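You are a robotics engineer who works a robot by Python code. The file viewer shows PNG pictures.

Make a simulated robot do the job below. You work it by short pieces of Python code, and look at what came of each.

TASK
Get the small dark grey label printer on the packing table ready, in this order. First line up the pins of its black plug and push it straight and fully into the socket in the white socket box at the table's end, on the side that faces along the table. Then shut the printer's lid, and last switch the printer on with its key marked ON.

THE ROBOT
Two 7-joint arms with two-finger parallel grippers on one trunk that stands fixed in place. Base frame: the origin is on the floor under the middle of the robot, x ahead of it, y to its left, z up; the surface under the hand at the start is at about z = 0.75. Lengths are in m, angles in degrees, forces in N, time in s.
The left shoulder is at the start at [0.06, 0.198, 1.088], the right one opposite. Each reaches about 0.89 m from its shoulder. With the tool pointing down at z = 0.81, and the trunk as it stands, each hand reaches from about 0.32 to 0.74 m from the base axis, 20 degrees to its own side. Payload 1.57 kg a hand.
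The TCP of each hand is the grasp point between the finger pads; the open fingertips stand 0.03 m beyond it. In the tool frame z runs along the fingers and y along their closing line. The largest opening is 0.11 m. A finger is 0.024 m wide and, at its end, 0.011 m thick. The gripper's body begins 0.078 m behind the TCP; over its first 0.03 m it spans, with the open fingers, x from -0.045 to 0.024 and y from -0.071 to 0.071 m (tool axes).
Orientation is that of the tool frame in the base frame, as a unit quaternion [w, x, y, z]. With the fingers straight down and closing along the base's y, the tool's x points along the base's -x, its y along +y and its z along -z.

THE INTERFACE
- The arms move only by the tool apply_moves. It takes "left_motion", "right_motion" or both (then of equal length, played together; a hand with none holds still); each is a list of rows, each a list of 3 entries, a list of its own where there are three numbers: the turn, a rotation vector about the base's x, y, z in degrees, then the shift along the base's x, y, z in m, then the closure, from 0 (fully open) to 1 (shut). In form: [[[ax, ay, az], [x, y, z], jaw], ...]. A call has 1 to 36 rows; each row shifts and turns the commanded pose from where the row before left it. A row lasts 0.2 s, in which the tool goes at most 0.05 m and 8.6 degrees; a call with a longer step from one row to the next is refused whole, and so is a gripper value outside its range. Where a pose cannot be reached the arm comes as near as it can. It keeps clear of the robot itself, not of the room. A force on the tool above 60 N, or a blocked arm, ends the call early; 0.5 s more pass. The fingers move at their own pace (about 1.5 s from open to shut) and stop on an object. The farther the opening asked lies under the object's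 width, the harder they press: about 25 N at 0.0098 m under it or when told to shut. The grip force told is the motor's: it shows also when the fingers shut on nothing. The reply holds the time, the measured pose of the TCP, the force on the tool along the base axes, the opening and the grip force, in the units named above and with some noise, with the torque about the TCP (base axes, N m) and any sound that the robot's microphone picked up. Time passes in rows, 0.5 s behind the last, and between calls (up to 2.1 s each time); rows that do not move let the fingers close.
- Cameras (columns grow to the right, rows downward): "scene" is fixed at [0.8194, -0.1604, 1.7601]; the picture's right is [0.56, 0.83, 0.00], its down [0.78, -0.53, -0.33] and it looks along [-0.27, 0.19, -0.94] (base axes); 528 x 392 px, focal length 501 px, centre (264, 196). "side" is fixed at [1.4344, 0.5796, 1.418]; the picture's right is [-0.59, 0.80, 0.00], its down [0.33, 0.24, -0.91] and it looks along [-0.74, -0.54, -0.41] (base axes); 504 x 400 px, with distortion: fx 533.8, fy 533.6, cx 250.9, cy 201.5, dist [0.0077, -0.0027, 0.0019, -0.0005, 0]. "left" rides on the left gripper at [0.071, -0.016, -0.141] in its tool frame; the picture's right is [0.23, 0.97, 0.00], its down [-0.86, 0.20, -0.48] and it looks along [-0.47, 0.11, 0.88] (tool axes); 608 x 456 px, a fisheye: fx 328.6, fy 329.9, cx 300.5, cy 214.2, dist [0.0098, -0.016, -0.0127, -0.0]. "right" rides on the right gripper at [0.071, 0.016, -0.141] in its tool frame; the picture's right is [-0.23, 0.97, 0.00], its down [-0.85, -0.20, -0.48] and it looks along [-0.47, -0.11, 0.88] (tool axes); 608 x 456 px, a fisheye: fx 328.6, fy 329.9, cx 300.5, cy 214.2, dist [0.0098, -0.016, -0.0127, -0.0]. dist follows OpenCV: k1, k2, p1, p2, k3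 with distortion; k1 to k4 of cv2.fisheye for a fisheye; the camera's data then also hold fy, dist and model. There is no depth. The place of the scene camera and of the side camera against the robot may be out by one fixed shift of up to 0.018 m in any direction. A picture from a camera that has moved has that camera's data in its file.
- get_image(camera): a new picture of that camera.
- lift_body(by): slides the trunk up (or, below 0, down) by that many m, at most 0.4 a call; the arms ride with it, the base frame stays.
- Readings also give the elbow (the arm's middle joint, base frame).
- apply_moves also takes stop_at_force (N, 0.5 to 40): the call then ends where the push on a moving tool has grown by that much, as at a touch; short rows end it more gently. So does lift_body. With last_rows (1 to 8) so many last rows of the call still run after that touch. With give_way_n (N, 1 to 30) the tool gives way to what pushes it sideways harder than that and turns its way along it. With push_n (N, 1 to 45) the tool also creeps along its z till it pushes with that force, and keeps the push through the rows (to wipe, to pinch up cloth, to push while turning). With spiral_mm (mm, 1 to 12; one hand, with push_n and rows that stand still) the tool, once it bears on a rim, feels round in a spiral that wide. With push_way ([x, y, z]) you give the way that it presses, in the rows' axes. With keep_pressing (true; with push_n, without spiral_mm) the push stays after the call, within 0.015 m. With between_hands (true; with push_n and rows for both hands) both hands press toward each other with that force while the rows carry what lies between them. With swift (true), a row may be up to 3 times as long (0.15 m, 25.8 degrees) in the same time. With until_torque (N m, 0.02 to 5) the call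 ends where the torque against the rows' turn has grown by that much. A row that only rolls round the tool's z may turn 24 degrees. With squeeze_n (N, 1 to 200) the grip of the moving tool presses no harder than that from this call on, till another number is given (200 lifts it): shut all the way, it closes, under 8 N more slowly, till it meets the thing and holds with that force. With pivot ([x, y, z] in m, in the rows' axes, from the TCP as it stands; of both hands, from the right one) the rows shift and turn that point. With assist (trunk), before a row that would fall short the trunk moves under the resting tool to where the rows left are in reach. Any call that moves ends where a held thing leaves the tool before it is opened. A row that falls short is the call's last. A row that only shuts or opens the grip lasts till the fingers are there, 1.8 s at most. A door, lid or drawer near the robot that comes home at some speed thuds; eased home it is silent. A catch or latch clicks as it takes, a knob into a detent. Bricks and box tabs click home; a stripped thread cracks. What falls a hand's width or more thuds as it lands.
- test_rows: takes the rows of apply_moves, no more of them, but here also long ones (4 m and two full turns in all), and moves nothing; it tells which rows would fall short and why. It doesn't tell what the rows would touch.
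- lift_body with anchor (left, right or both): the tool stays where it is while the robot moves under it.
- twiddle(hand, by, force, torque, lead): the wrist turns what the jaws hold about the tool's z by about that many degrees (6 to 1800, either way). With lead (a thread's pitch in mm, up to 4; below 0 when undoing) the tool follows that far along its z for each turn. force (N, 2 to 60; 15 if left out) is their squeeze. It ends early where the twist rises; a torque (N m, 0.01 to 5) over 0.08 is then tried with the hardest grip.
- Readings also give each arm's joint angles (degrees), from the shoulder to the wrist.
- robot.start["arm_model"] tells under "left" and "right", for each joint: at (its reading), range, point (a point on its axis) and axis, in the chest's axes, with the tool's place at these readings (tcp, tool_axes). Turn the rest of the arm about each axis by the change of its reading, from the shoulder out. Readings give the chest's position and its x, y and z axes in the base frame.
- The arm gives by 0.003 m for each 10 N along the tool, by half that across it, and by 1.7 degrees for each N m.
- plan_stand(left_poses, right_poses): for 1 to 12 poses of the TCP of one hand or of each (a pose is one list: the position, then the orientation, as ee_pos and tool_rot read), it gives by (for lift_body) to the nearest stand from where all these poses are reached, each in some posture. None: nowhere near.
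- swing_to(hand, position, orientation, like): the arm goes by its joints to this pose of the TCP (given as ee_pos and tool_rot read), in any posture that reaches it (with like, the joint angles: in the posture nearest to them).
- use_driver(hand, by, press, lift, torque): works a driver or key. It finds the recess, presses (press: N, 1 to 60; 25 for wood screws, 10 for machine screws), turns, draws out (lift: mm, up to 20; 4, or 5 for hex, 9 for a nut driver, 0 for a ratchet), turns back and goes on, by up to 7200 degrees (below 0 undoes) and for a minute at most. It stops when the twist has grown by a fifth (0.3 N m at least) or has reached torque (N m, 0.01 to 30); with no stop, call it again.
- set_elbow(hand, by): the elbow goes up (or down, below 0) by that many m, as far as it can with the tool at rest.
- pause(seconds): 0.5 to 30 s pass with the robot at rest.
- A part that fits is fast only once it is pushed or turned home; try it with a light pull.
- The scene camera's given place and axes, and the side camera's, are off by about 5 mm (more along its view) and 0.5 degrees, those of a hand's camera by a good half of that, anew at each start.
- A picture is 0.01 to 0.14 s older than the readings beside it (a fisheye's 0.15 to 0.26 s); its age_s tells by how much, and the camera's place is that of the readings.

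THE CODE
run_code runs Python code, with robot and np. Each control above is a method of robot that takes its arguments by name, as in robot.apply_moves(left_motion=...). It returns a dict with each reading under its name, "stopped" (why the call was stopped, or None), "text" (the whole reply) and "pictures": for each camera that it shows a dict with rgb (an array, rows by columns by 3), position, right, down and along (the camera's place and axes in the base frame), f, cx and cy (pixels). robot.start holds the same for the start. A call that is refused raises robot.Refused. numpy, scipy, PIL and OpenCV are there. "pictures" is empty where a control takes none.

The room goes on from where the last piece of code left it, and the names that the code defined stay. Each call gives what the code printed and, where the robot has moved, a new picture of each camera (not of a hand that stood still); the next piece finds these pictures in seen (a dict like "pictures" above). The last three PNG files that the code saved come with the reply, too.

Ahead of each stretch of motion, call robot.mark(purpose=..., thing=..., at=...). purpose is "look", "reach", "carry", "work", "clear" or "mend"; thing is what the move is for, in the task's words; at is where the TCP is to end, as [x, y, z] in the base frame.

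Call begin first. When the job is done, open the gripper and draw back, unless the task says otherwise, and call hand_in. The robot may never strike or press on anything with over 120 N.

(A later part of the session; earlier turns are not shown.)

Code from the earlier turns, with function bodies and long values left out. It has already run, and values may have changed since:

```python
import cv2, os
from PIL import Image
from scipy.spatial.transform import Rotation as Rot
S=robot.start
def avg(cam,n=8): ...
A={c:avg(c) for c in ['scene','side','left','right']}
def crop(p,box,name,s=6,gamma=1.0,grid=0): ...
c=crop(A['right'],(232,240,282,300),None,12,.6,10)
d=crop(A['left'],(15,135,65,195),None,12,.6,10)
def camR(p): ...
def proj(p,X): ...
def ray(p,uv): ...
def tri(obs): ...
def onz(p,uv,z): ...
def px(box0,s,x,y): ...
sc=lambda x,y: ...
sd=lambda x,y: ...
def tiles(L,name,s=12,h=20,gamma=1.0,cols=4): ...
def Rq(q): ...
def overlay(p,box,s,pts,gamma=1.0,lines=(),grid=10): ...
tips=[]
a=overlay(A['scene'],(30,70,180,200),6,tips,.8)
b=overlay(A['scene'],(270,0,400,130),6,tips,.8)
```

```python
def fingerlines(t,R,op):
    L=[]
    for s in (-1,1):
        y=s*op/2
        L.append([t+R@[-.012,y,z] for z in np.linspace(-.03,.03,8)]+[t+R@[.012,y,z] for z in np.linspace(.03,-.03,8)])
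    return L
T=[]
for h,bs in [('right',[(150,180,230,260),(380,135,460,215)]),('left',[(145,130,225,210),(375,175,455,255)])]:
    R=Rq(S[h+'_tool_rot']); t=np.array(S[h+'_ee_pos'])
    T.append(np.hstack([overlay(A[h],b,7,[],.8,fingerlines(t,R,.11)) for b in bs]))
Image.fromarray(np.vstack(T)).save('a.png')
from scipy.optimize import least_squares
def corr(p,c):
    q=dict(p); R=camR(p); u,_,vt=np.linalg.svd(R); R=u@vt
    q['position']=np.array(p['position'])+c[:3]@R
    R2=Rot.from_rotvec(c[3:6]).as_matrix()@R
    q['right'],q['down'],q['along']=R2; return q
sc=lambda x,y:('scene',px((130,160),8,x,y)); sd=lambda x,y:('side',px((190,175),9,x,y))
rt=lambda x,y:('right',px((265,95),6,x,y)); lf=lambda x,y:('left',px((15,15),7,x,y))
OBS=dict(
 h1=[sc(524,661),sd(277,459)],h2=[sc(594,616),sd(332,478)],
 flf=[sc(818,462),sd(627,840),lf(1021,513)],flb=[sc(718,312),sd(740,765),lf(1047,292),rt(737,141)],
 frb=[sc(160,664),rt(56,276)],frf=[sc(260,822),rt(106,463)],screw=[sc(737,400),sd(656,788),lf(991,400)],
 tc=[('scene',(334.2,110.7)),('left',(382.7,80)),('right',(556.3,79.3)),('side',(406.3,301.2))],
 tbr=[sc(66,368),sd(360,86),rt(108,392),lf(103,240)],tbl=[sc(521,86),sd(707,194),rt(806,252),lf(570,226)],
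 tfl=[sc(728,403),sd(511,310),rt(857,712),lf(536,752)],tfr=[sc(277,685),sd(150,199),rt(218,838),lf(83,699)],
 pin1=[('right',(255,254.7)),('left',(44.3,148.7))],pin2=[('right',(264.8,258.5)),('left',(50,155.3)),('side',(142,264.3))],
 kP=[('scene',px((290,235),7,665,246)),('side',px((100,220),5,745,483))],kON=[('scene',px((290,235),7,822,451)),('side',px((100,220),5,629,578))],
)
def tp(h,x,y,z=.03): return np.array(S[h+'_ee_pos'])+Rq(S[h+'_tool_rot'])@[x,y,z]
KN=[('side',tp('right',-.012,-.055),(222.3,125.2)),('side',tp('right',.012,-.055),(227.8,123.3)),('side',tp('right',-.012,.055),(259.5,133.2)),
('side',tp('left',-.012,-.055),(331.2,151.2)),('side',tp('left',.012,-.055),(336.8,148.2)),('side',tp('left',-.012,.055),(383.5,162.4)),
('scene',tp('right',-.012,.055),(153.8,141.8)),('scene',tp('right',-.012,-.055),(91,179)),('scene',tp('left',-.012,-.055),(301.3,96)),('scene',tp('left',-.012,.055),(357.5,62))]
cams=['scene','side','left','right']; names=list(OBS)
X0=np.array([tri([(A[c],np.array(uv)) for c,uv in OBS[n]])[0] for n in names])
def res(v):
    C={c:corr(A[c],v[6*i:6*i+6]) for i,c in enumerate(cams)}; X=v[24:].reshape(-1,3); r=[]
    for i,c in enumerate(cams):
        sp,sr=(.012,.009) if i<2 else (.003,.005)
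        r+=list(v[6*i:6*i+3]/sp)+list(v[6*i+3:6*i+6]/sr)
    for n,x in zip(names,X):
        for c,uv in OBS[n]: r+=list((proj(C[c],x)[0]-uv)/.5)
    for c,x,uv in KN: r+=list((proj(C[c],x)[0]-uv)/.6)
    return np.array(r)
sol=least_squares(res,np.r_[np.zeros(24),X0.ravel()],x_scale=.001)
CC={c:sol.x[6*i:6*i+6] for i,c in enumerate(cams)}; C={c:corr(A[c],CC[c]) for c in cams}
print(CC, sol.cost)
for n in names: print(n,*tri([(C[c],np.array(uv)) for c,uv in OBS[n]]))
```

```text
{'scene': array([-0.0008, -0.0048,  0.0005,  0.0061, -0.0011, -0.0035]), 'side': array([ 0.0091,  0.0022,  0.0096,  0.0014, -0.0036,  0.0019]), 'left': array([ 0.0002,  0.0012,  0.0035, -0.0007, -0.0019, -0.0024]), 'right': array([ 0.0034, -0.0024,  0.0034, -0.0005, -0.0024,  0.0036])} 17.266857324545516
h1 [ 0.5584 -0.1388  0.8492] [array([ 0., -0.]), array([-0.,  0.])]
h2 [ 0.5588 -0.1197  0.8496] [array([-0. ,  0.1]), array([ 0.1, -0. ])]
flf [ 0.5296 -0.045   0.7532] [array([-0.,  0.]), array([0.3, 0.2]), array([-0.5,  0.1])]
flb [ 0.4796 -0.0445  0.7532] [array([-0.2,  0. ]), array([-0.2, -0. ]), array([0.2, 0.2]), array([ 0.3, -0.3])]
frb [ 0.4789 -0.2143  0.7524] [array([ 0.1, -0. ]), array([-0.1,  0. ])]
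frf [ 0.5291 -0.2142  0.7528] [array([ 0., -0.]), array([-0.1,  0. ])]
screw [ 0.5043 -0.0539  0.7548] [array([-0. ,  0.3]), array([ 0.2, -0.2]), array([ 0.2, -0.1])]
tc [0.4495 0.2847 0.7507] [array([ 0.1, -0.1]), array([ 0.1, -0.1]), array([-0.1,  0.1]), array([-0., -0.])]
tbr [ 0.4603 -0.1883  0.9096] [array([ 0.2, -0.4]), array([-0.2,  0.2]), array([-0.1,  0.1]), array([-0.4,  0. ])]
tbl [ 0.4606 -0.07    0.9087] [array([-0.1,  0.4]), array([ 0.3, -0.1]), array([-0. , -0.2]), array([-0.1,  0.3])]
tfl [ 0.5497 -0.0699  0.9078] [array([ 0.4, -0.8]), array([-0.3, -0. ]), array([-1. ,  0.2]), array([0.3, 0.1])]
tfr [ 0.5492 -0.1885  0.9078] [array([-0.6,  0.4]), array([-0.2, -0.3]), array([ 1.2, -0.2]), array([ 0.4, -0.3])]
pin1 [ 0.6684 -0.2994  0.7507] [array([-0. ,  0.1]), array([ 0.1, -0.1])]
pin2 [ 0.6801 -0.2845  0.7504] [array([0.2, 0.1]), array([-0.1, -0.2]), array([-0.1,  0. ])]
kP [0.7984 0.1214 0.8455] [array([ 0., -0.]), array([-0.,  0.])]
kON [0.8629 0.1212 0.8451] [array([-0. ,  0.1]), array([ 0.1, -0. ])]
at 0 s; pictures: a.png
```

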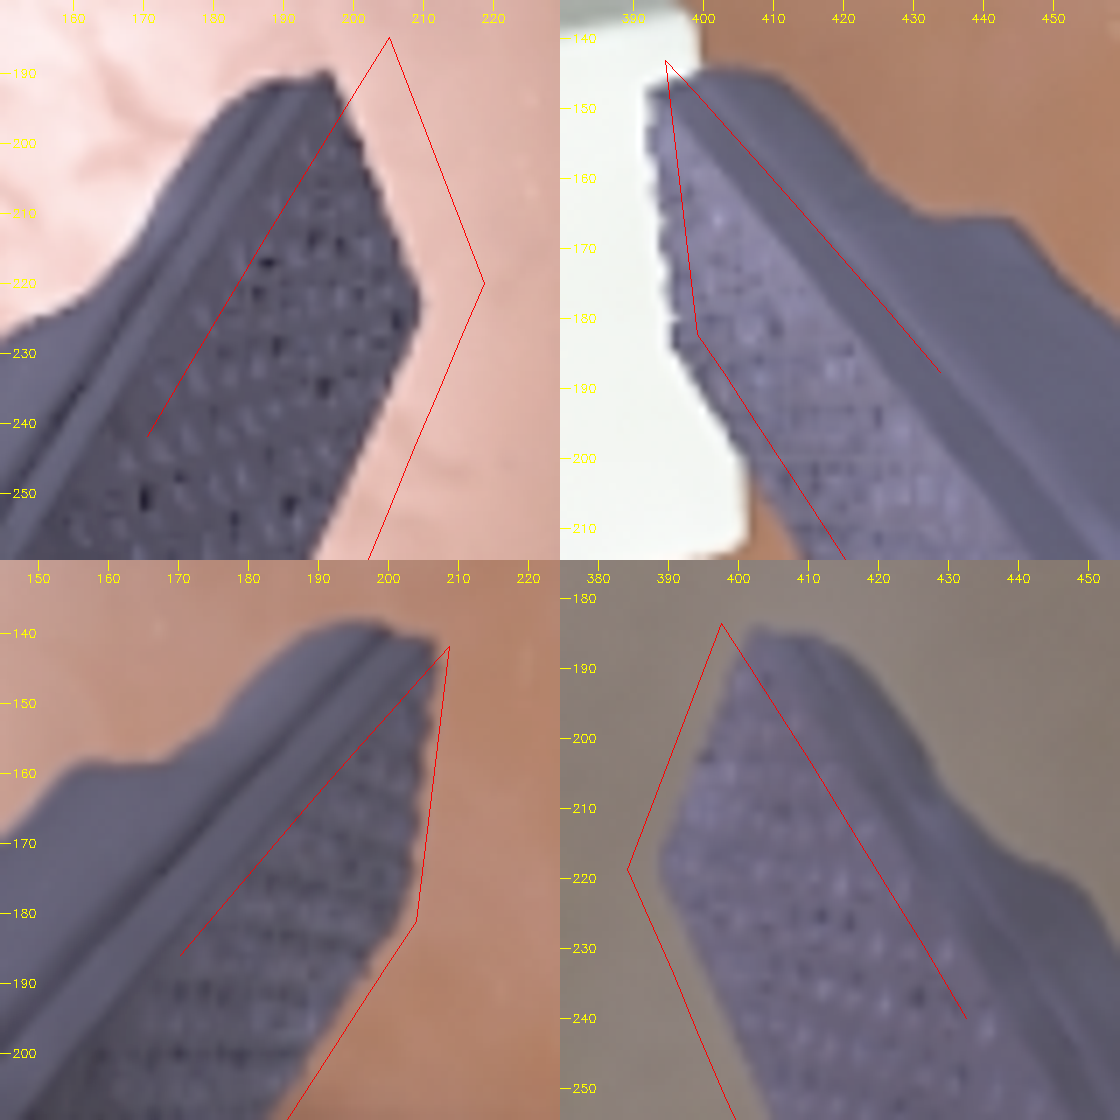

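```python
KN2=[('side','right',-.012,-1,(222.3,125.2)),('side','right',.012,-1,(227.8,123.3)),('side','right',-.012,1,(259.5,133.2)),
('side','left',-.012,-1,(331.2,151.2)),('side','left',.012,-1,(336.8,148.2)),('side','left',-.012,1,(383.5,162.4)),
('scene','right',-.012,1,(153.8,141.8)),('scene','right',-.012,-1,(91,179)),('scene','left',-.012,-1,(301.3,96)),('scene','left',-.012,1,(357.5,62)),
('right','right',.012,-1,(196.2,189.5)),('right','right',-.012,-1,(210,222.5)),('right','right',.012,1,(391.7,147)),('right','right',-.012,1,(395.5,184)),
('left','left',.012,-1,(207,141)),('left','left',-.012,-1,(203,179.5)),('left','left',.012,1,(402,184)),('left','left',-.012,1,(388.3,218.5))]
def res(v):
    C={c:corr(A[c],v[6*i:6*i+6]) for i,c in enumerate(cams)}; e=v[24:27]; X=v[27:].reshape(-1,3); r=list(e/[.05,.001,.001])
    for i,c in enumerate(cams):
        sp,sr=(.012,.009) if i<2 else (.003,.005)
        r+=list(v[6*i:6*i+3]/sp)+list(v[6*i+3:6*i+6]/sr)
    for n,x in zip(names,X):
        for c,uv in OBS[n]: r+=list((proj(C[c],x)[0]-uv)/(1 if n[:2] in('tb','tf') else .4))
    for c,h,x,s,uv in KN2: r+=list((proj(C[c],tp(h,x*(1+e[0]),s*(.055+e[1]),.03+e[2]))[0]-uv)/.6)
    return np.array(r)
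sol=least_squares(res,np.r_[np.zeros(27),X0.ravel()],x_scale=.001)
CC={c:sol.x[6*i:6*i+6] for i,c in enumerate(cams)}; C={c:corr(A[c],CC[c]) for c in cams}
print(CC, sol.cost, sol.x[24:27])
PT={}
for n in names:
    PT[n],e=tri([(C[c],np.array(uv)) for c,uv in OBS[n]]); print(n,PT[n],e)
# plug silhouette fit: rounded box; frame: a = along cable, w = width, n = back normal (pins along -n)
def pf(yaw,tilt,roll=0): return Rot.from_euler('ZYX',[yaw,tilt,roll],degrees=True).as_matrix()
sph=np.array([[np.cos(a)*np.cos(b),np.sin(a)*np.cos(b),np.sin(b)] for a in np.linspace(0,np.pi/2,5) for b in np.linspace(0,np.pi/2,5)])
def rbox(c,R,h,r):
    return c+np.vstack([(np.array(h)-r+r*sph)*[i,j,k] for i in(-1,1) for j in(-1,1) for k in(-1,1)])@R.T
from scipy.spatial import ConvexHull
def sdist(p,X,uv):
    E=ConvexHull(proj(p,X)).equations; return (np.atleast_2d(uv)@E[:,:2].T+E[:,2]).max(1)
SIL={'scene':[px((140,330),12,*q) for q in [(230,109),(300,114),(360,118),(392,140),(390,200),(383,300),(375,360),(330,394),(190,383),(147,350),(151,250),(156,170),(180,128)]],
'side':[px((108,230),12,x-600,y) for x,y in [(880,217),(960,183),(1003,169),(1035,210),(1056,280),(1050,325),(950,370),(900,391),(868,360),(842,270),(848,238)]],
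'right':[px((232,240),12,*q) for q in [(235,235),(330,255),(430,285),(455,320),(440,400),(385,480),(340,520),(180,460),(146,415),(175,335),(205,280)]],
'left':[px((15,135),12,x-600,y) for x,y in [(865,159),(820,183),(785,225),(762,300),(785,368),(870,465),(925,425),(958,360),(972,295),(935,240),(895,190)]]}
def pres(v):
    R=pf(v[3],v[4]); X=rbox(v[:3],R,v[5:8],v[8]); r=[(v[8]-.004)/.001]
    for c,u in SIL.items(): r+=list(sdist(C[c],X,np.array(u))/.4)
    for n,s in (('pin1',-1),('pin2',1)):
        x=v[:3]+R@[v[9],s*.0095,-v[7]-v[10]]
        for c,uv in OBS[n]: r+=list((proj(C[c],x)[0]-uv)/.5)
    return np.array(r)
ps=least_squares(pres,[.69,-.3,.775,-36,20,.02,.017,.012,.004,-.005,.019],x_scale=[.001]*3+[1,1]+[.001]*6)
print(ps.x,ps.cost, np.sqrt(np.diag(np.linalg.inv(ps.jac.T@ps.jac))))
def pluglines(c,R,h,pa,pl):
    L=[]
    for k in (-1,1): L.append([c+R@(np.array(h)*[i,j,k]) for i,j in [(-1,-1),(-1,1),(1,1),(1,-1),(-1,-1)]])
    for i in (-1,1):
        for j in (-1,1): L.append([c+R@(np.array(h)*[i,j,k]) for k in (-1,1)])
        L.append([c+R@[pa,i*.0095,-h[2]],c+R@[pa,i*.0095,-h[2]-pl]])
    return L
v=ps.x; L=pluglines(v[:3],pf(v[3],v[4]),v[5:8],v[9],v[10])
Image.fromarray(np.vstack([np.hstack([overlay(C['scene'],(140,330,190,375),12,[],.6,L),overlay(C['side'],(108,230,158,275),12,[],.6,L)]),np.hstack([overlay(C['right'],(232,245,282,290),12,[],.6,L),overlay(C['left'],(15,135,65,180),12,[],.6,L)])])).save('a.png')
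```

```text
{'scene': array([ 0.0003, -0.0072,  0.0001,  0.0083,  0.0005, -0.0023]), 'side': array([ 0.0117,  0.0018,  0.012 ,  0.0009, -0.0014,  0.0013]), 'left': array([-0.0014,  0.0002,  0.0035,  0.0006, -0.0024, -0.0018]), 'right': array([ 0.0035, -0.0017,  0.0032, -0.001 , -0.0014,  0.0041])} 15.644761207322517 [-0.0521  0.0005 -0.0008]
h1 [ 0.5584 -0.1389  0.8505] [array([ 0. , -0.1]), array([-0.,  0.])]
h2 [ 0.5587 -0.1199  0.8509] [array([-0. ,  0.1]), array([ 0.1, -0. ])]
flf [ 0.5295 -0.0456  0.7545] [array([-0., -0.]), array([0.3, 0.2]), array([-0.4,  0.2])]
flb [ 0.4797 -0.0451  0.7546] [array([-0.2, -0. ]), array([-0.2, -0. ]), array([0.2, 0.2]), array([ 0.3, -0.3])]
frb [ 0.4791 -0.2148  0.7533] [array([ 0.1, -0.1]), array([-0.2,  0. ])]
frf [ 0.5292 -0.2146  0.7536] [array([ 0.1, -0. ]), array([-0.1,  0. ])]
screw [ 0.5043 -0.0545  0.7561] [array([-0.1,  0.3]), array([ 0.1, -0.2]), array([ 0.2, -0.1])]
tc [0.4494 0.2832 0.7519] [array([0., 0.]), array([ 0.4, -0. ]), array([-0.1,  0. ]), array([-0.2, -0.1])]
tbr [ 0.4603 -0.1885  0.9107] [array([ 0.3, -0.4]), array([-0.2,  0.3]), array([-0.1, -0. ]), array([-0.5,  0. ])]
tbl [ 0.4606 -0.0704  0.9098] [array([-0.1,  0.4]), array([ 0.3, -0.1]), array([ 0. , -0.3]), array([-0. ,  0.3])]
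tfl [ 0.5494 -0.0703  0.9089] [array([ 0.3, -0.8]), array([-0.4, -0. ]), array([-0.9,  0. ]), array([0.3, 0.3])]
tfr [ 0.549  -0.1886  0.9089] [array([-0.6,  0.4]), array([-0.2, -0.2]), array([ 1.3, -0.3]), array([ 0.3, -0.2])]
pin1 [ 0.6683 -0.2997  0.7515] [array([-0. ,  0.1]), array([ 0. , -0.1])]
pin2 [ 0.6797 -0.2846  0.7518] [array([0.2, 0.1]), array([-0.2, -0.2]), array([-0. ,  0.1])]
kP [0.7978 0.1214 0.8469] [array([ 0. , -0.1]), array([-0.1,  0. ])]
kON [0.8622 0.1214 0.8466] [array([-0.,  0.]), array([ 0., -0.])]
[  0.6813  -0.2978   0.7808 -38.0112  20.3047   0.0192   0.0171   0.0109   0.0042   0.0014   0.0196] 7.8852648218758015 [0.0002 0.0002 0.0003 0.807  1.5345 0.0003 0.0003 0.0005 0.0007 0.0013 0.0009]
at 0 s; pictures: a.png
```

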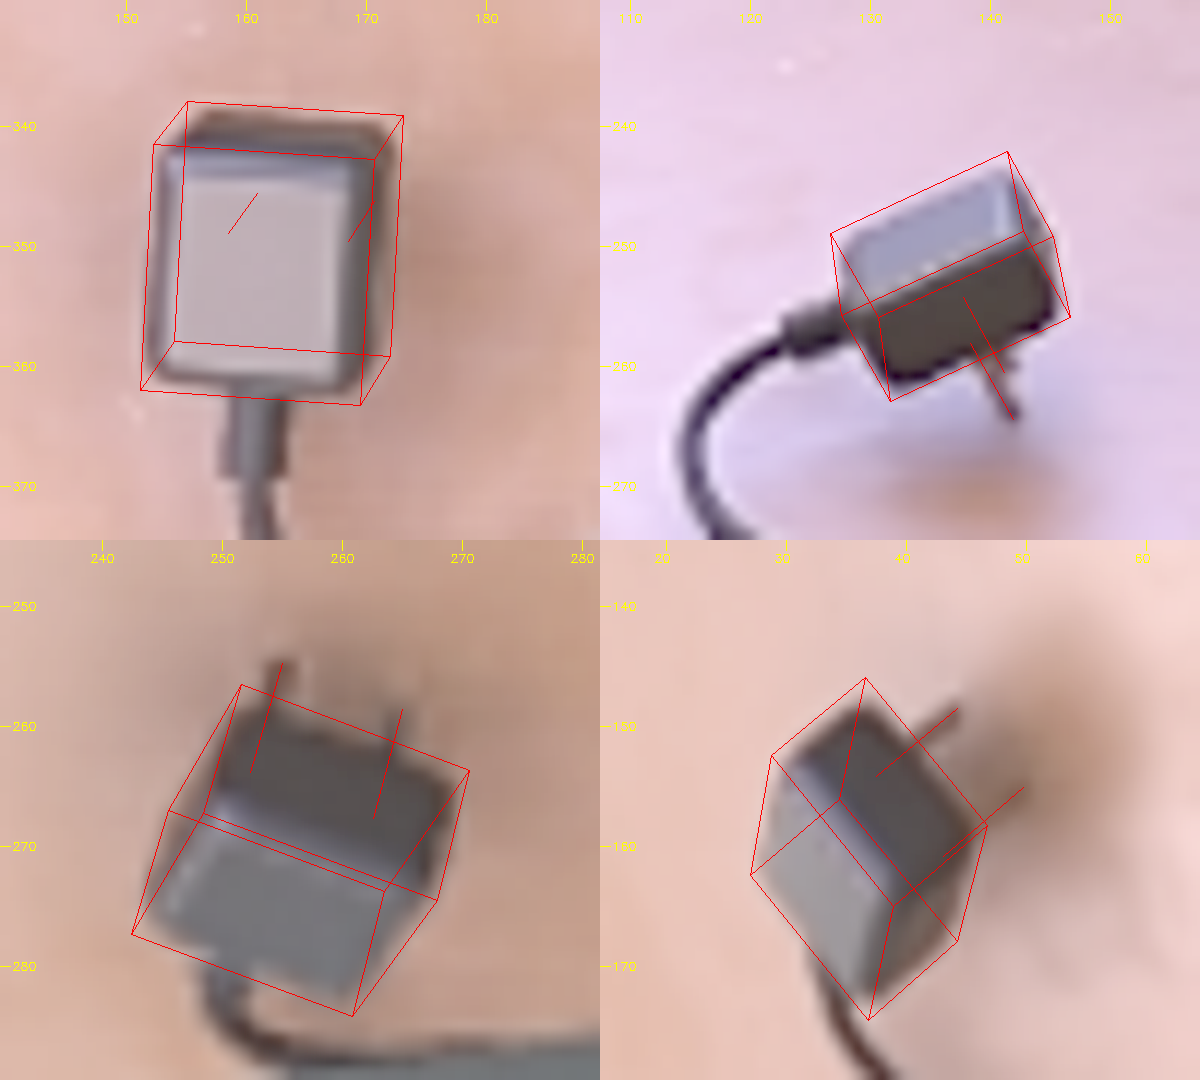

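```python
R0=np.diag([-1.,1,-1])
def TR(yaw,alpha): return Rot.from_euler('ZY',[yaw,-alpha],degrees=True).as_matrix()@R0   # alpha>0: fingers point outward
def quat(R):
    q=Rot.from_matrix(R).as_quat(); return [float(q[3]),float(q[0]),float(q[1]),float(q[2])]
PC=ps.x[:3].copy(); SOCK=(PT['h1']+PT['h2'])/2
G=np.array([.005,0,.012])  # plug centre in the tool frame
for b in (0,5,10,15,20,30,40):
    R=TR(0,-b); ps_=[list(SOCK+[.011+d,0,0]-R@G)+quat(R) for d in (0,.035)]
    r=robot.plan_stand(right_poses=ps_); print(b,r['text'] if isinstance(r,dict) else r)
def handpts(t,R,op=.06):
    P=[];r=[]
    for s in(-1,1):
        for z in np.linspace(-.08,.02,6): P.append([0,s*(op/2+.006),z]); r.append(.015)
        for x in (-.01,.01):
            for z in (-.095,-.125): P.append([x,s*.05,z]); r.append(.022)
    P.append([-.03,0,-.1]); r.append(.028)
    P.append([.071,0,-.15]); r.append(.035)
    for z in np.linspace(-.14,-.2,3): P.append([0,0,z]); r.append(.04)
    P.append([0,0,-.243]); r.append(.058)
    return t+np.array(P)@R.T,np.array(r)
def boxclear(t,R,op=.06,lo=(.46,-.19,.75),hi=(.559,-.07,.911)):
    P,r=handpts(t,R,op); d=np.linalg.norm(np.maximum(0,np.maximum(np.array(lo)-P,P-np.array(hi))),axis=1)-r; return d.min()
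for yaw,al in [(-38,15),(-38,30),(-38,45),(-38,60),(-20,60),(-10,60),(0,60)]:
    R=TR(yaw,al); t=PC-R@G; print(yaw,al,round(boxclear(t,R),3),robot.plan_stand(right_poses=[list(t)+quat(R)])['text'])
crop(A['side'],(205,0,335,100),'a.png',8,.7,10); print(proj(C['side'],C['right']['position']))
```

```text
0 by: 0.0
5 by: 0.0
10 by: 0.0
15 by: None
20 by: None
30 by: None
40 by: None
-38 15 0.024 by: 0.0
-38 30 -0.009 by: -0.1
-38 45 -0.026 by: 0.0
-38 60 -0.056 by: 0.0
-20 60 -0.025 by: 0.0
-10 60 0.012 by: 0.0
0 60 0.036 by: 0.0
[[267.4781  54.1074]]
at 0 s; pictures: scene, side, a.png
```

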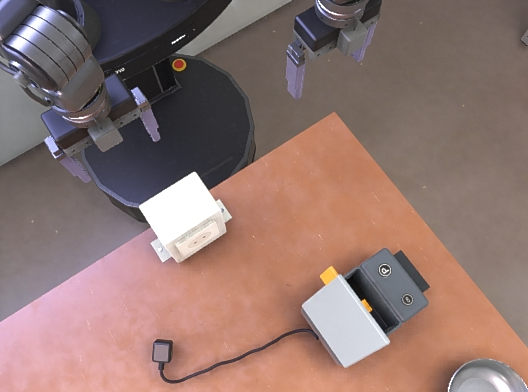

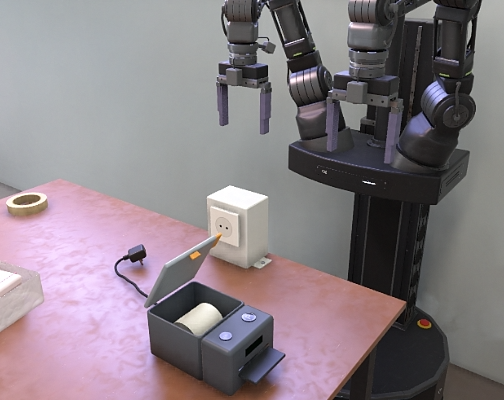

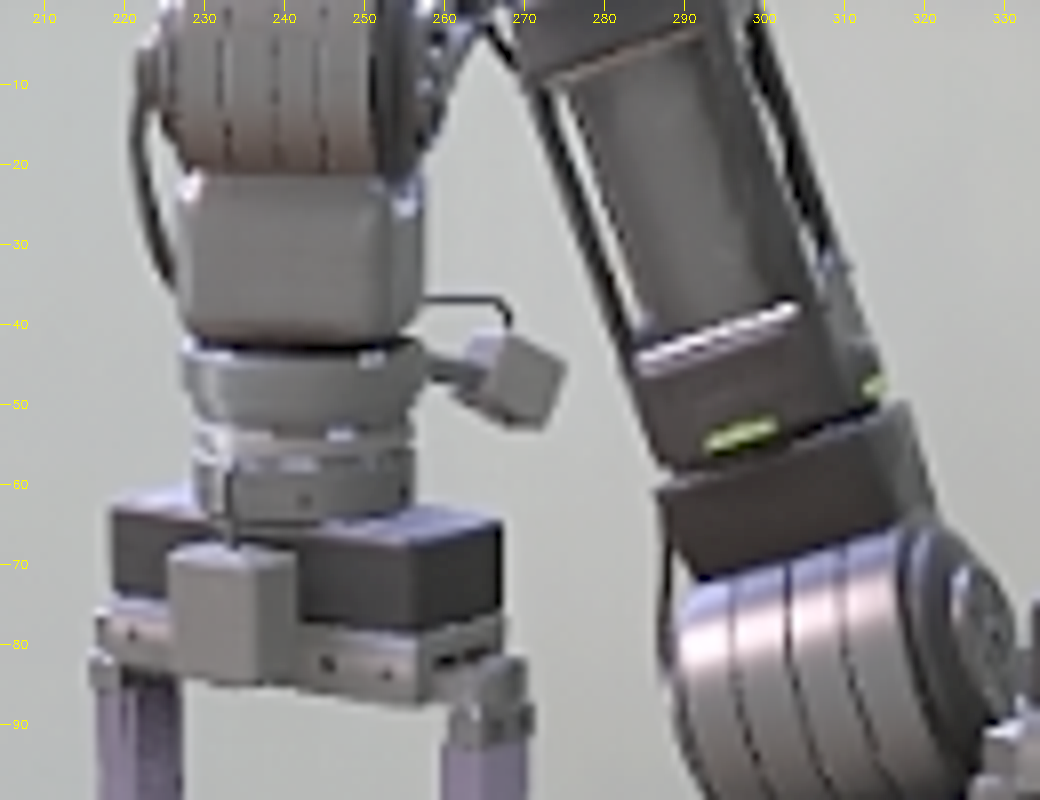

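```python
from scipy.spatial.transform import Slerp
from scipy.interpolate import PchipInterpolator
LAST=S
def pose(h): return np.array(LAST[h+'_ee_pos'],float),Rq(LAST[h+'_tool_rot'])
def torows(t,R,poses):
    rows=[]
    for t2,R2,j in poses:
        rows.append([list(map(float,Rot.from_matrix(R2@R.T).as_rotvec(degrees=True))),list(map(float,t2-t)),float(np.clip(j,0,1))]); t,R=t2,R2
    return rows
jaw=lambda op:1-op/.11
def chain(h,L): return torows(*pose(h),L)
def atG(c,R,j): return (np.array(c)-R@G,R,j)
R1=TR(-38,15)
L=[atG(PC+[-.02,.015,.12],R1,.4),atG(PC,R1,.4),atG(PC,TR(0,15),.7),atG(PC,TR(0,40),.7),atG(PC,TR(0,64),.7),atG(PC+[0,0,.04],TR(0,55),.7),atG(PC+[-.04,.03,.07],TR(0,20),.7),atG(SOCK+[.05,0,0],TR(0,-5),.7),atG(SOCK+[.011,0,0],TR(0,-5),.7)]
r=robot.test_rows(right_motion=chain('right',L)); print(r['text'])
def path(h,W,n,j0,g=np.zeros(3),start=None):
    """W: list of (s, point, R, jaw); point is the tool point g. Smooth, eased."""
    t,R=start or pose(h)
    s=[0]+[w[0] for w in W]
    Pp=PchipInterpolator(s,np.array([t+R@g]+[w[1] for w in W]))
    Rr=PchipInterpolator(s,np.array([np.zeros(3)]+[Rot.from_matrix(w[2]@R.T).as_rotvec() for w in W]))
    J=PchipInterpolator(s,[j0]+[w[3] for w in W]); out=[]
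    for u in np.arange(1,n+1)/n:
        e=.3*u+.7*(3*u*u-2*u**3); Ri=Rot.from_rotvec(Rr(e)).as_matrix()@R
        out.append((Pp(e)-Ri@g,Ri,float(J(e))))
    rows=torows(t,R,out)
    print('max step',max(np.linalg.norm(r[0]) for r in rows).round(1),max(np.linalg.norm(r[1]) for r in rows).round(3),'box clearance',round(min(boxclear(a,b,.11*(1-j)) for a,b,j in out),3))
    return rows
def go(**k):
    global LAST
    LAST=robot.apply_moves(**k); print(LAST['text']); return LAST
pre=PC-R1[:,2]*.06
rows=path('right',[(.65,PC+[-.05,.038,.17],TR(-30,13),jaw(.07)),(1,pre,R1,jaw(.06))],15,0,G)
print(robot.test_rows(right_motion=rows)['text'])
```

```text
every row is in reach
max step 4.4 0.034 box clearance 0.045
every row is in reach
at 0 s; pictures: scene, side
```

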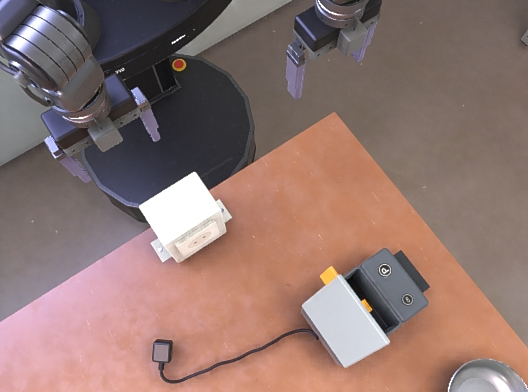

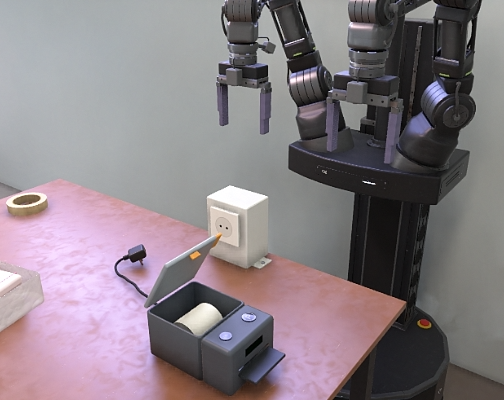

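```python
robot.mark(purpose='reach',thing='black plug',at=list(map(float,PC-R1@G)))
go(right_motion=rows)
def shots(cs,n=6): return {c:corr(avg(c,n),CC[c]) for c in cs}
robot.get_image(camera='right')
V1=shots(['right','side']); POSE1=pose('right')
v=ps.x; L=pluglines(v[:3],pf(v[3],v[4]),v[5:8],v[9],v[10])
u=proj(V1['right'],PC)[0].astype(int); print(u)
Image.fromarray(overlay(V1['right'],(u[0]-70,u[1]-70,u[0]+70,u[1]+70),7,[],.6,L)).save('a.png')
```

```text
time_s: 4.1
left_ee_pos: [0.505, 0.1716, 1.1034]
left_tool_rot: [0.0, 0.0, 1.0, 0.0]
left_force: [-0.1, -0.4, -0.3]
left_torque: [-0.01, 0.02, -0.05]
left_opening: 0.1099
left_finger_force: 0.1
left_joint angles: [-48.8, 21.5, -44.2, 87.8, -5.2, 78.7, 7.4]
left_elbow: [0.1677, 0.214, 1.3752]
right_ee_pos: [0.6699, -0.2907, 0.8525]
right_tool_rot: [0.122, 0.323, 0.938, -0.042]
right_force: [-0.2, 0.6, 0.1]
right_torque: [0.0, 0.0, -0.01]
right_opening: 0.0589
right_finger_force: 0.1
right_joint angles: [-1.5, 50.5, -10.9, 72.9, -27.6, 45.2, 49.1]
right_elbow: [0.3214, -0.2557, 1.2462]
right joints allow a turn about the tool's z of: [160.0, -240.0]
trunk travel left (down, up): [-0.536, 0.054]
chest position: [0.0022, 0.0009, 1.0881]
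chest axes: [[1.0, 0.0, -0.0021], [0.0, 1.0, 0.0002], [0.0021, -0.0002, 1.0]]
[296 151]
at 4 s; pictures: scene, right, side, a.png
```

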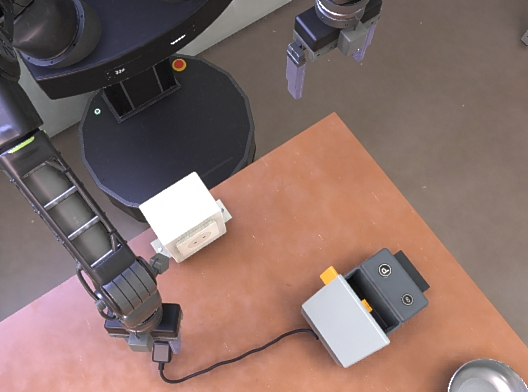

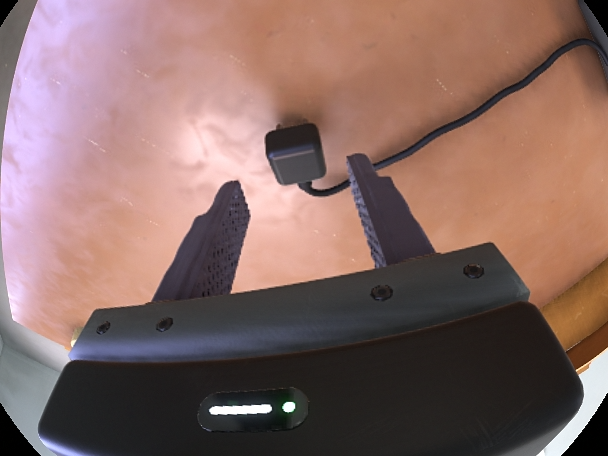

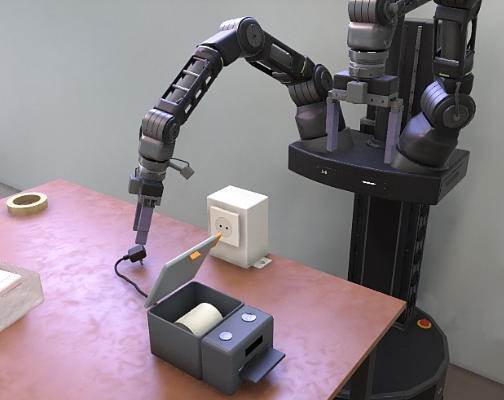

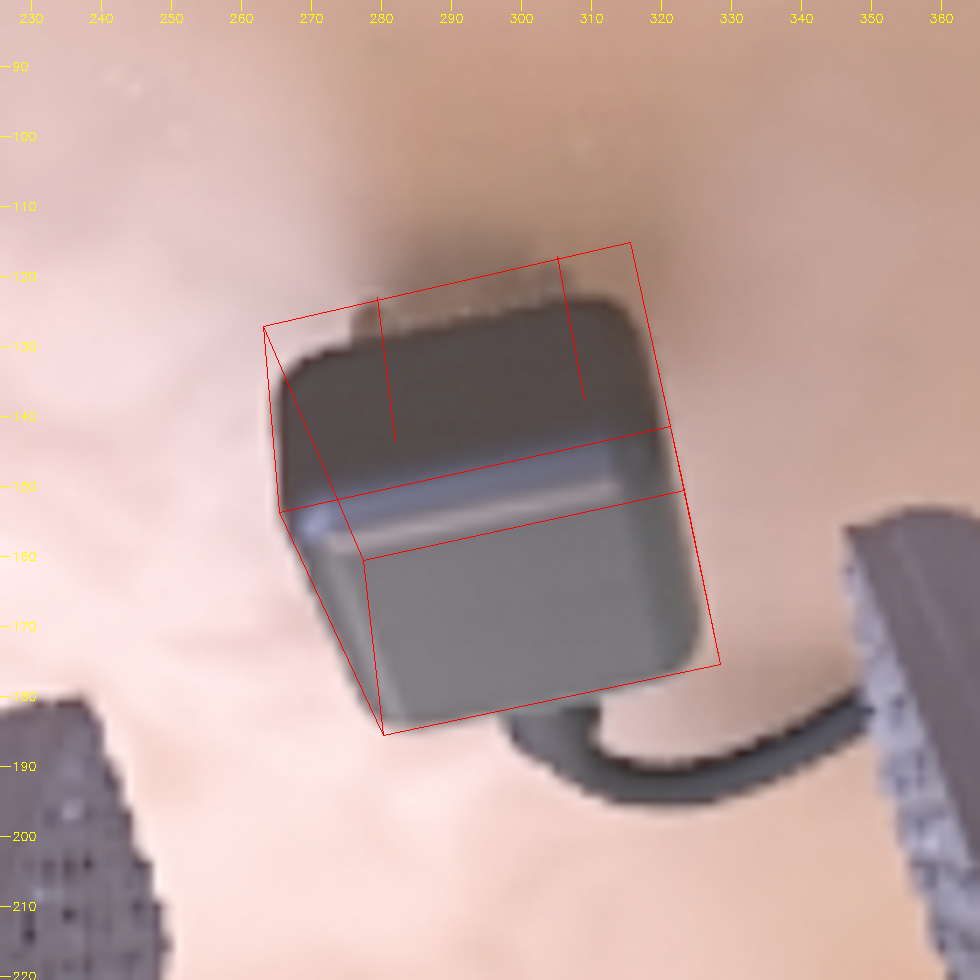

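```python
Z=[0.,0.,0.]
rows=path('right',[(1,PC,R1,jaw(.048))],6,jaw(.06),G)+[[Z,Z,jaw(.048)],[Z,Z,1.0]]
go(right_motion=rows,squeeze_n=12)
if .028<LAST['right_opening']<.038:
    PC2=np.array([.677,-.312,PC[2]]); R2=TR(0,15)
    robot.mark(purpose='carry',thing='black plug',at=list(map(float,PC2-R2@G)))
    rows=path('right',[(.25,PC+(PC2-PC)*.15+[0,0,.004],TR(-32,15),1),(.75,PC+(PC2-PC)*.85+[0,0,.004],TR(-6,15),1),(1,PC2,R2,1)],9,1,G)
    go(right_motion=rows)
V2=shots(['right','side','scene']); POSE2=pose('right')
def showplug(V,c,R,name='a.png',h=(.0192,.0171,.0109),pa=.0005,pl=.019,extra=()):
    L=pluglines(c,R,h,pa,pl)+list(extra); T=[]
    for k,p in V.items():
        u=proj(p,c)[0].astype(int); w,s=(70,5) if k in('right','left') else (25,14)
        T.append(overlay(p,(u[0]-w,u[1]-w,u[0]+w,u[1]+w),s,[],.6,L))
    Image.fromarray(np.hstack(T)).save(name)
showplug(V2,POSE2[0]+POSE2[1]@G,pf(0,21))
```

```text
max step 0.0 0.013 box clearance 0.023
time_s: 6.8
left_ee_pos: [0.505, 0.1714, 1.1034]
left_tool_rot: [0.0, 0.0, 1.0, 0.0]
left_force: [0.1, 0.1, -0.6]
left_mean force: [-0.16, 0.21, 0.02]
left_torque: [0.02, 0.04, -0.03]
left_opening: 0.1099
left_finger_force: 0.1
left_joint angles: [-48.8, 21.5, -44.2, 87.8, -5.3, 78.7, 7.4]
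left_elbow: [0.1677, 0.214, 1.3752]
right_ee_pos: [0.681, -0.2985, 0.7946]
right_tool_rot: [0.124, 0.324, 0.937, -0.043]
right_force: [-0.8, -0.2, 0.6]
right_mean force: [0.2, -0.15, 0.12]
right_torque: [-0.01, -0.01, 0.02]
right_opening: 0.0357
right_finger_force: 12.7
right_joint angles: [1.3, 58.8, -11.1, 67.1, -27.2, 41.8, 48.6]
right_elbow: [0.3408, -0.2541, 1.2067]
right joints allow a turn about the tool's z of: [160.0, -240.0]
trunk travel left (down, up): [-0.536, 0.054]
chest position: [0.0023, 0.0008, 1.0881]
chest axes: [[1.0, 0.0, -0.0022], [0.0, 1.0, 0.0003], [0.0022, -0.0003, 1.0]]
max step 9.1 0.003 box clearance 0.023
Traceback (most recent call last):
  File "code10", line 9, in <module>
    go(right_motion=rows)
    ~~^^^^^^^^^^^^^^^^^^^
  File "code8", line 32, in go
    LAST=robot.apply_moves(**k); print(LAST['text']); return LAST
Refused: row 5 steps farther than a row can; nothing moved
at 7 s; pictures: scene, right, side
```

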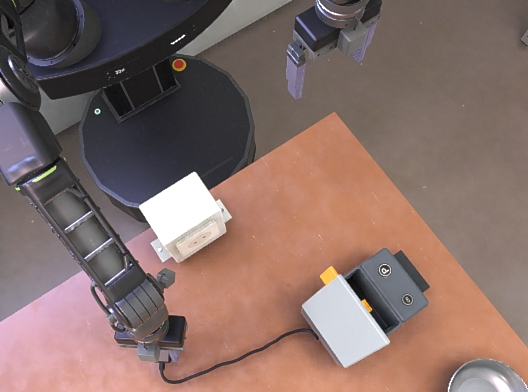

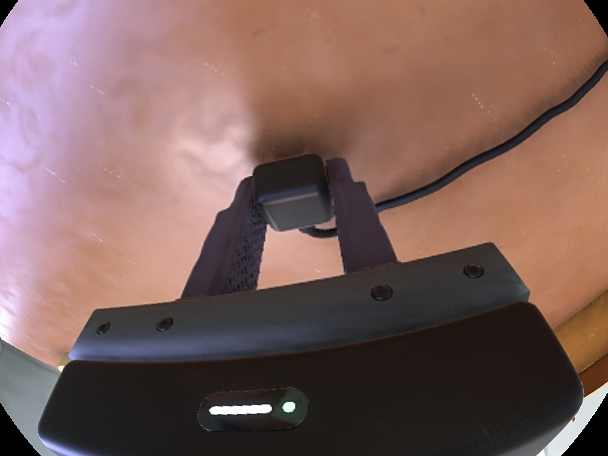

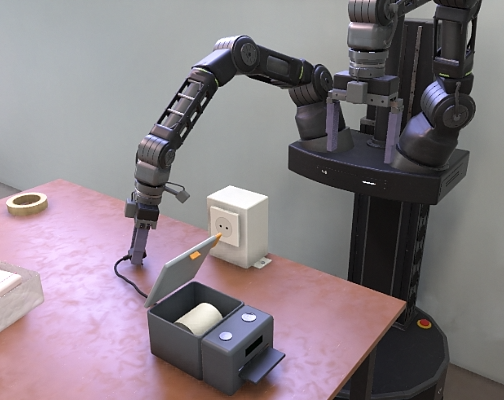

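```python
rows=path('right',[(.25,PC+(PC2-PC)*.2+[0,0,.004],TR(-30.5,15),1),(.75,PC+(PC2-PC)*.8+[0,0,.004],TR(-7.5,15),1),(1,PC2,R2,1)],10,1,G)
go(right_motion=rows)
V2=shots(['right','side','scene']); POSE2=pose('right')
def showplug(V,c,R,name='a.png',h=(.0192,.0175,.0109),pa=.0005,pl=.019,extra=()):
    L=pluglines(c,R,h,pa,pl)+list(extra); T=[]
    for k,p in V.items():
        u=proj(p,c)[0].astype(int); w,s=(70,5) if k in('right','left') else (25,14)
        T.append(overlay(p,(u[0]-w,u[1]-w,u[0]+w,u[1]+w),s,[],.6,L))
    Image.fromarray(np.hstack(T)).save(name)
showplug({k:V2[k] for k in ('right','side')},POSE2[0]+POSE2[1]@G,pf(0,21))
```

```text
max step 6.6 0.002 box clearance 0.023
time_s: 9.0
left_ee_pos: [0.5046, 0.1714, 1.1035]
left_tool_rot: [0.0, 0.0, 1.0, 0.0]
left_force: [0.2, 0.7, -0.3]
left_torque: [0.02, -0.02, -0.03]
left_opening: 0.1099
left_finger_force: 0.0
left_joint angles: [-48.8, 21.5, -44.2, 87.8, -5.2, 78.7, 7.4]
left_elbow: [0.1677, 0.214, 1.3752]
right_ee_pos: [0.679, -0.3103, 0.7945]
right_tool_rot: [0.132, 0.001, 0.991, -0.001]
right_force: [-0.7, -1.0, 4.9]
right_torque: [-0.02, 0.09, -0.05]
right_opening: 0.0357
right_finger_force: 12.1
right_joint angles: [14.9, 55.1, 3.6, 69.9, -30.2, 38.6, 5.3]
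right_elbow: [0.323, -0.3081, 1.2022]
right joints allow a turn about the tool's z of: [210.0, -190.0]
trunk travel left (down, up): [-0.536, 0.054]
chest position: [0.0019, 0.0007, 1.0882]
chest axes: [[1.0, 0.0, -0.0018], [0.0, 1.0, 0.0004], [0.0018, -0.0004, 1.0]]
at 9 s; pictures: scene, right, side, a.png
```

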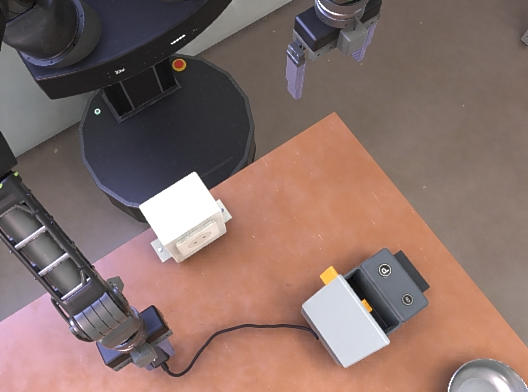

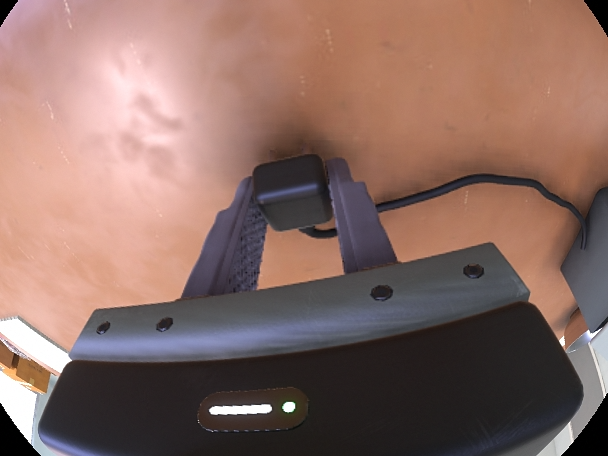

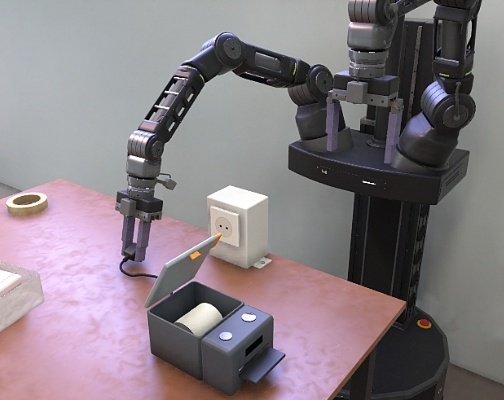

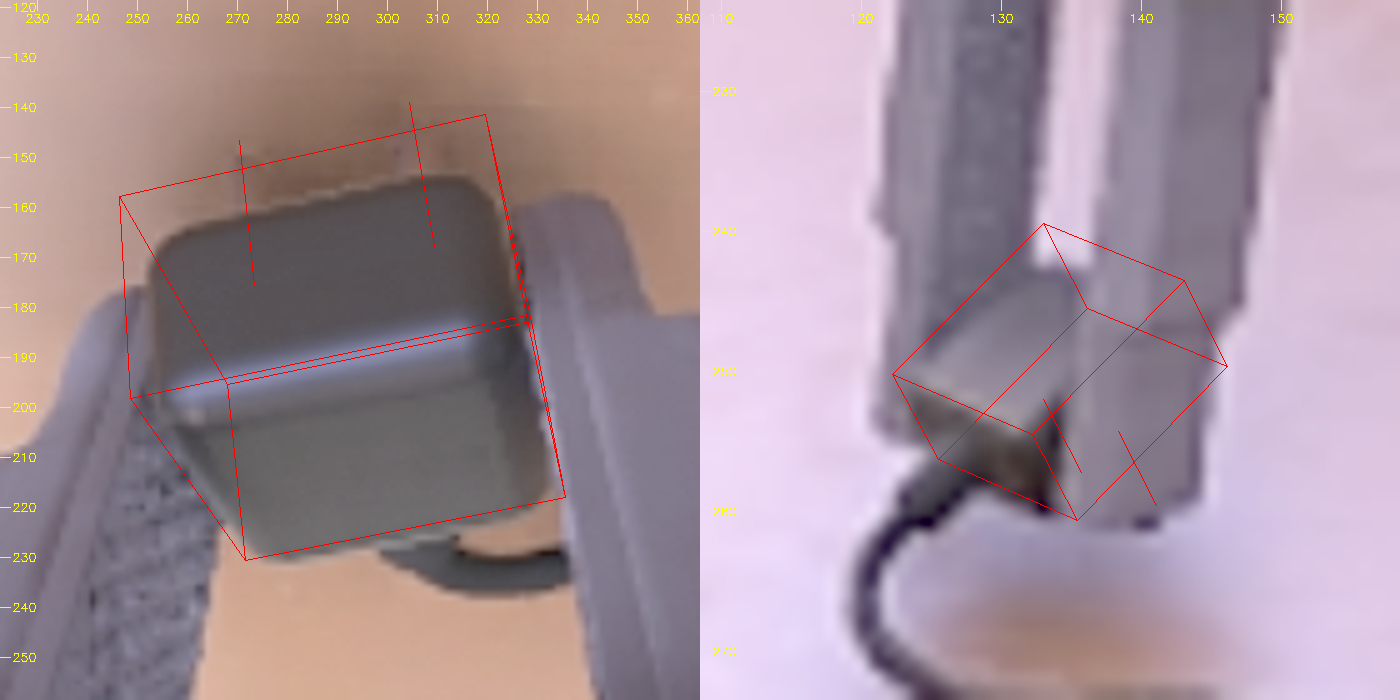

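```python
robot.mark(purpose='reach',thing='black plug',at=list(map(float,PC2-TR(0,63)@G)))
go(right_motion=[[Z,Z,jaw(.042)]])
V3=shots(['right','side']); POSE3=pose('right')
showplug(V3,POSE2[0]+POSE2[1]@G,pf(0,21))
```

```text
time_s: 10.5
left_ee_pos: [0.505, 0.1713, 1.1034]
left_tool_rot: [0.0, 0.0, 1.0, 0.0]
left_force: [0.0, -0.5, 0.7]
left_mean force: [-0.16, 0.14, -0.07]
left_torque: [-0.01, 0.0, 0.0]
left_opening: 0.1099
left_finger_force: 0.1
left_joint angles: [-48.8, 21.5, -44.2, 87.8, -5.2, 78.7, 7.4]
left_elbow: [0.1677, 0.214, 1.3752]
right_ee_pos: [0.6791, -0.3104, 0.7945]
right_tool_rot: [0.131, 0.002, 0.991, -0.001]
right_force: [-0.2, -0.4, -0.2]
right_mean force: [-0.28, -0.77, 0.07]
right_torque: [-0.07, 0.03, -0.04]
right_opening: 0.0427
right_finger_force: 2.4
right_joint angles: [14.8, 55.1, 3.6, 70.0, -30.2, 38.6, 5.3]
right_elbow: [0.323, -0.3081, 1.2022]
right joints allow a turn about the tool's z of: [210.0, -190.0]
trunk travel left (down, up): [-0.536, 0.054]
chest position: [0.0022, 0.0006, 1.0881]
chest axes: [[1.0, 0.0, -0.0021], [0.0, 1.0, 0.0005], [0.0021, -0.0005, 1.0]]
at 11 s; pictures: scene, right, side, a.png
```

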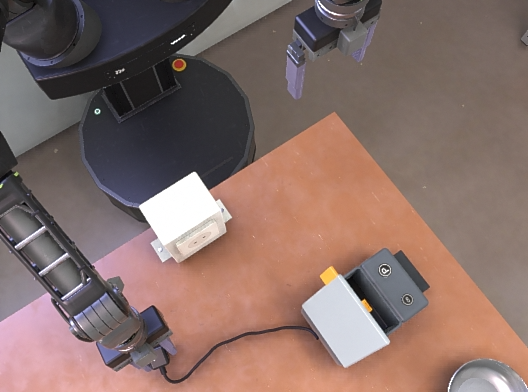

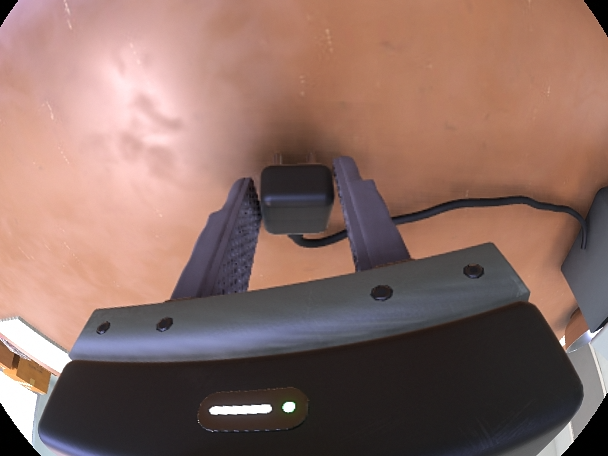

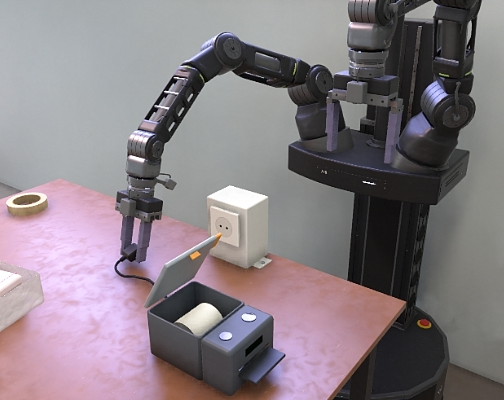

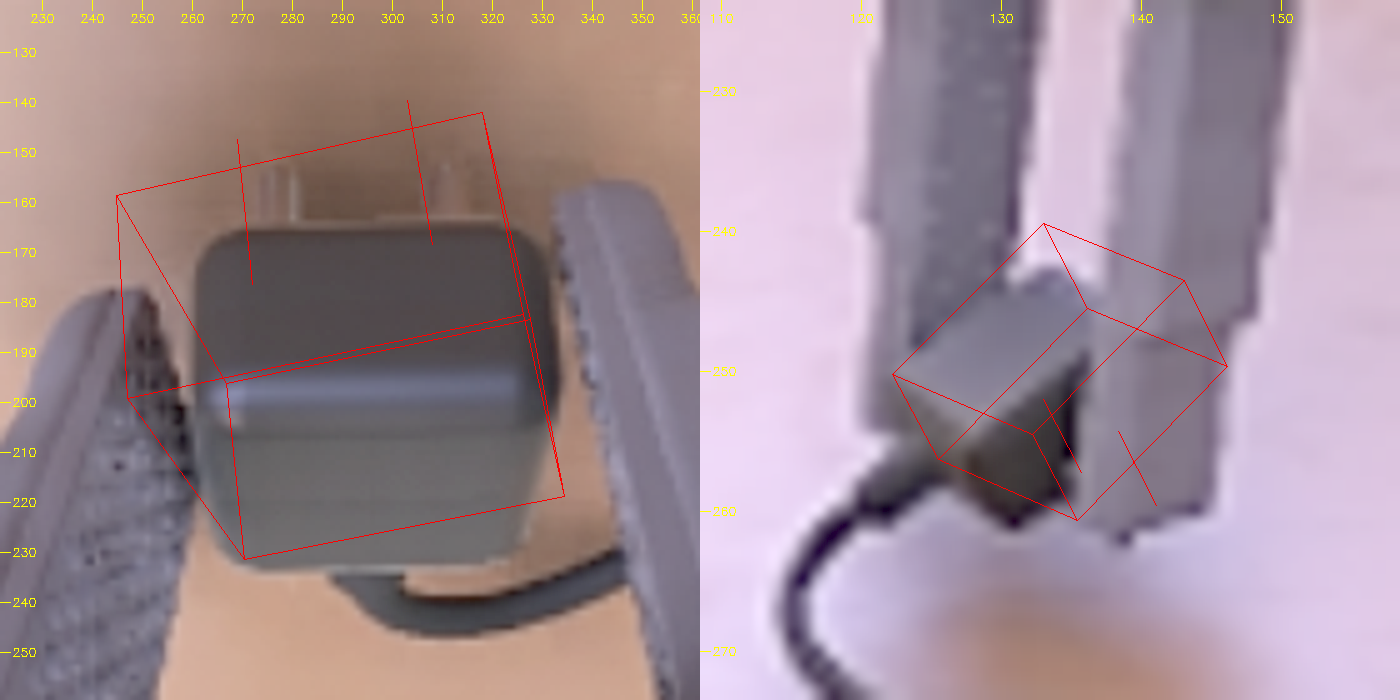

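```python
S1=[px((226,81),7,*q) for q in [(330,345),(450,320),(570,297),(610,300),(637,325),(660,420),(680,520),(700,620),(690,660),(650,683),(450,722),(400,725),(360,705),(325,625),(283,510),(278,420),(282,380),(300,358)]]
P1=[px((226,81),7,368,307),px((226,81),7,556,267)]
S3=[px((222,120),5,*q) for q in [(250,229),(380,227),(500,226),(535,238),(552,275),(559,370),(552,440),(535,520),(510,560),(440,565),(290,572),(240,570),(210,540),(195,400),(194,290),(210,245)]]
P3=[px((222,120),5,280,175),px((222,120),5,453,170)]
S3s=[px((109,224),14,x-700,y) for x,y in [(1045,266),(1015,531),(975,512),(1050,518),(950,315)]]
def pinp(c,R,m): return np.array([c+R@[m[4],s*.0095,-m[2]-m[5]] for s in(-1,1)])
def pres2(v):
    m=v[:6]; c1=v[6:9]; Ra=pf(*v[9:11]); c3=v[11:14]; Rb=pf(*v[14:16]); d1=v[16:19]; d3=v[19:22]
    r=list(d1/.0007)+list(d3/.0007)+[(m[5]-.0185)/.001]
    X=rbox(c1,Ra,m[:3],m[3])
    for c,u in SIL.items(): r+=list(sdist(C[c],X,np.array(u))/.4)
    for n,x in zip(('pin1','pin2'),pinp(c1,Ra,m)):
        for c,uv in OBS[n]: r+=list((proj(C[c],x)[0]-uv)/.5)
    r+=list(sdist(V1['right'],X+d1,np.array(S1))/.4)+list((proj(V1['right'],pinp(c1+d1,Ra,m))-P1).ravel()/1)
    X=rbox(c3,Rb,m[:3],m[3])
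    r+=list(sdist(V3['right'],X+d3,np.array(S3))/.4)+list((proj(V3['right'],pinp(c3+d3,Rb,m))-P3).ravel()/1)+list(sdist(V3['side'],X,np.array(S3s))/.5)
    return np.array(r)
p2=least_squares(pres2,np.r_[ps.x[5:],ps.x[:5],PC2,-13,21,np.zeros(6)],x_scale=[.001]*9+[1,1]+[.001]*3+[1,1]+[.001]*6)
print(p2.x,p2.cost); print(np.sqrt(np.diag(np.linalg.inv(p2.jac.T@p2.jac))))
M=p2.x[:6]; PC3=p2.x[11:14]+p2.x[19:22]; RP3=pf(*p2.x[14:16])
X=(rbox(PC3,RP3,M[:3],M[3])-POSE3[0])@POSE3[1]; print(X[X[:,1].argmin()],X[X[:,1].argmax()],(PC3-POSE3[0])@POSE3[1])
showplug(V3,PC3,RP3,h=M[:3],pa=M[4],pl=M[5],extra=fingerlines(*POSE3,.0427))
for yaw in (0,-5,-10,-13,-16):
    R=TR(yaw,63); print(yaw,boxclear(PC3-R@G,R,.045))
```

```text
[  0.0189   0.0173   0.0116   0.0049   0.001    0.0187   0.6814  -0.2979   0.7809 -39.0533  21.2052   0.6854  -0.3101   0.7805 -13.957   20.6472
   0.0005  -0.0016   0.0006  -0.0001  -0.0001   0.0003] 25.72844432931406
[0.0002 0.0001 0.0003 0.0003 0.001  0.0006 0.0002 0.0002 0.0003 0.37   1.1963 0.0007 0.0006 0.0006 0.3674 1.0523 0.0003 0.0003 0.0005 0.0006 0.0006
 0.0006]
[-0.0149 -0.0203  0.0175] [0.01   0.0207 0.0122] [-0.0024  0.0002  0.0149]
0 0.04824770883740483
-5 0.037960157972536775
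-10 0.023160352062632776
-13 0.011620451709397066
-16 0.0002192417546928102
at 11 s; pictures: a.png
```

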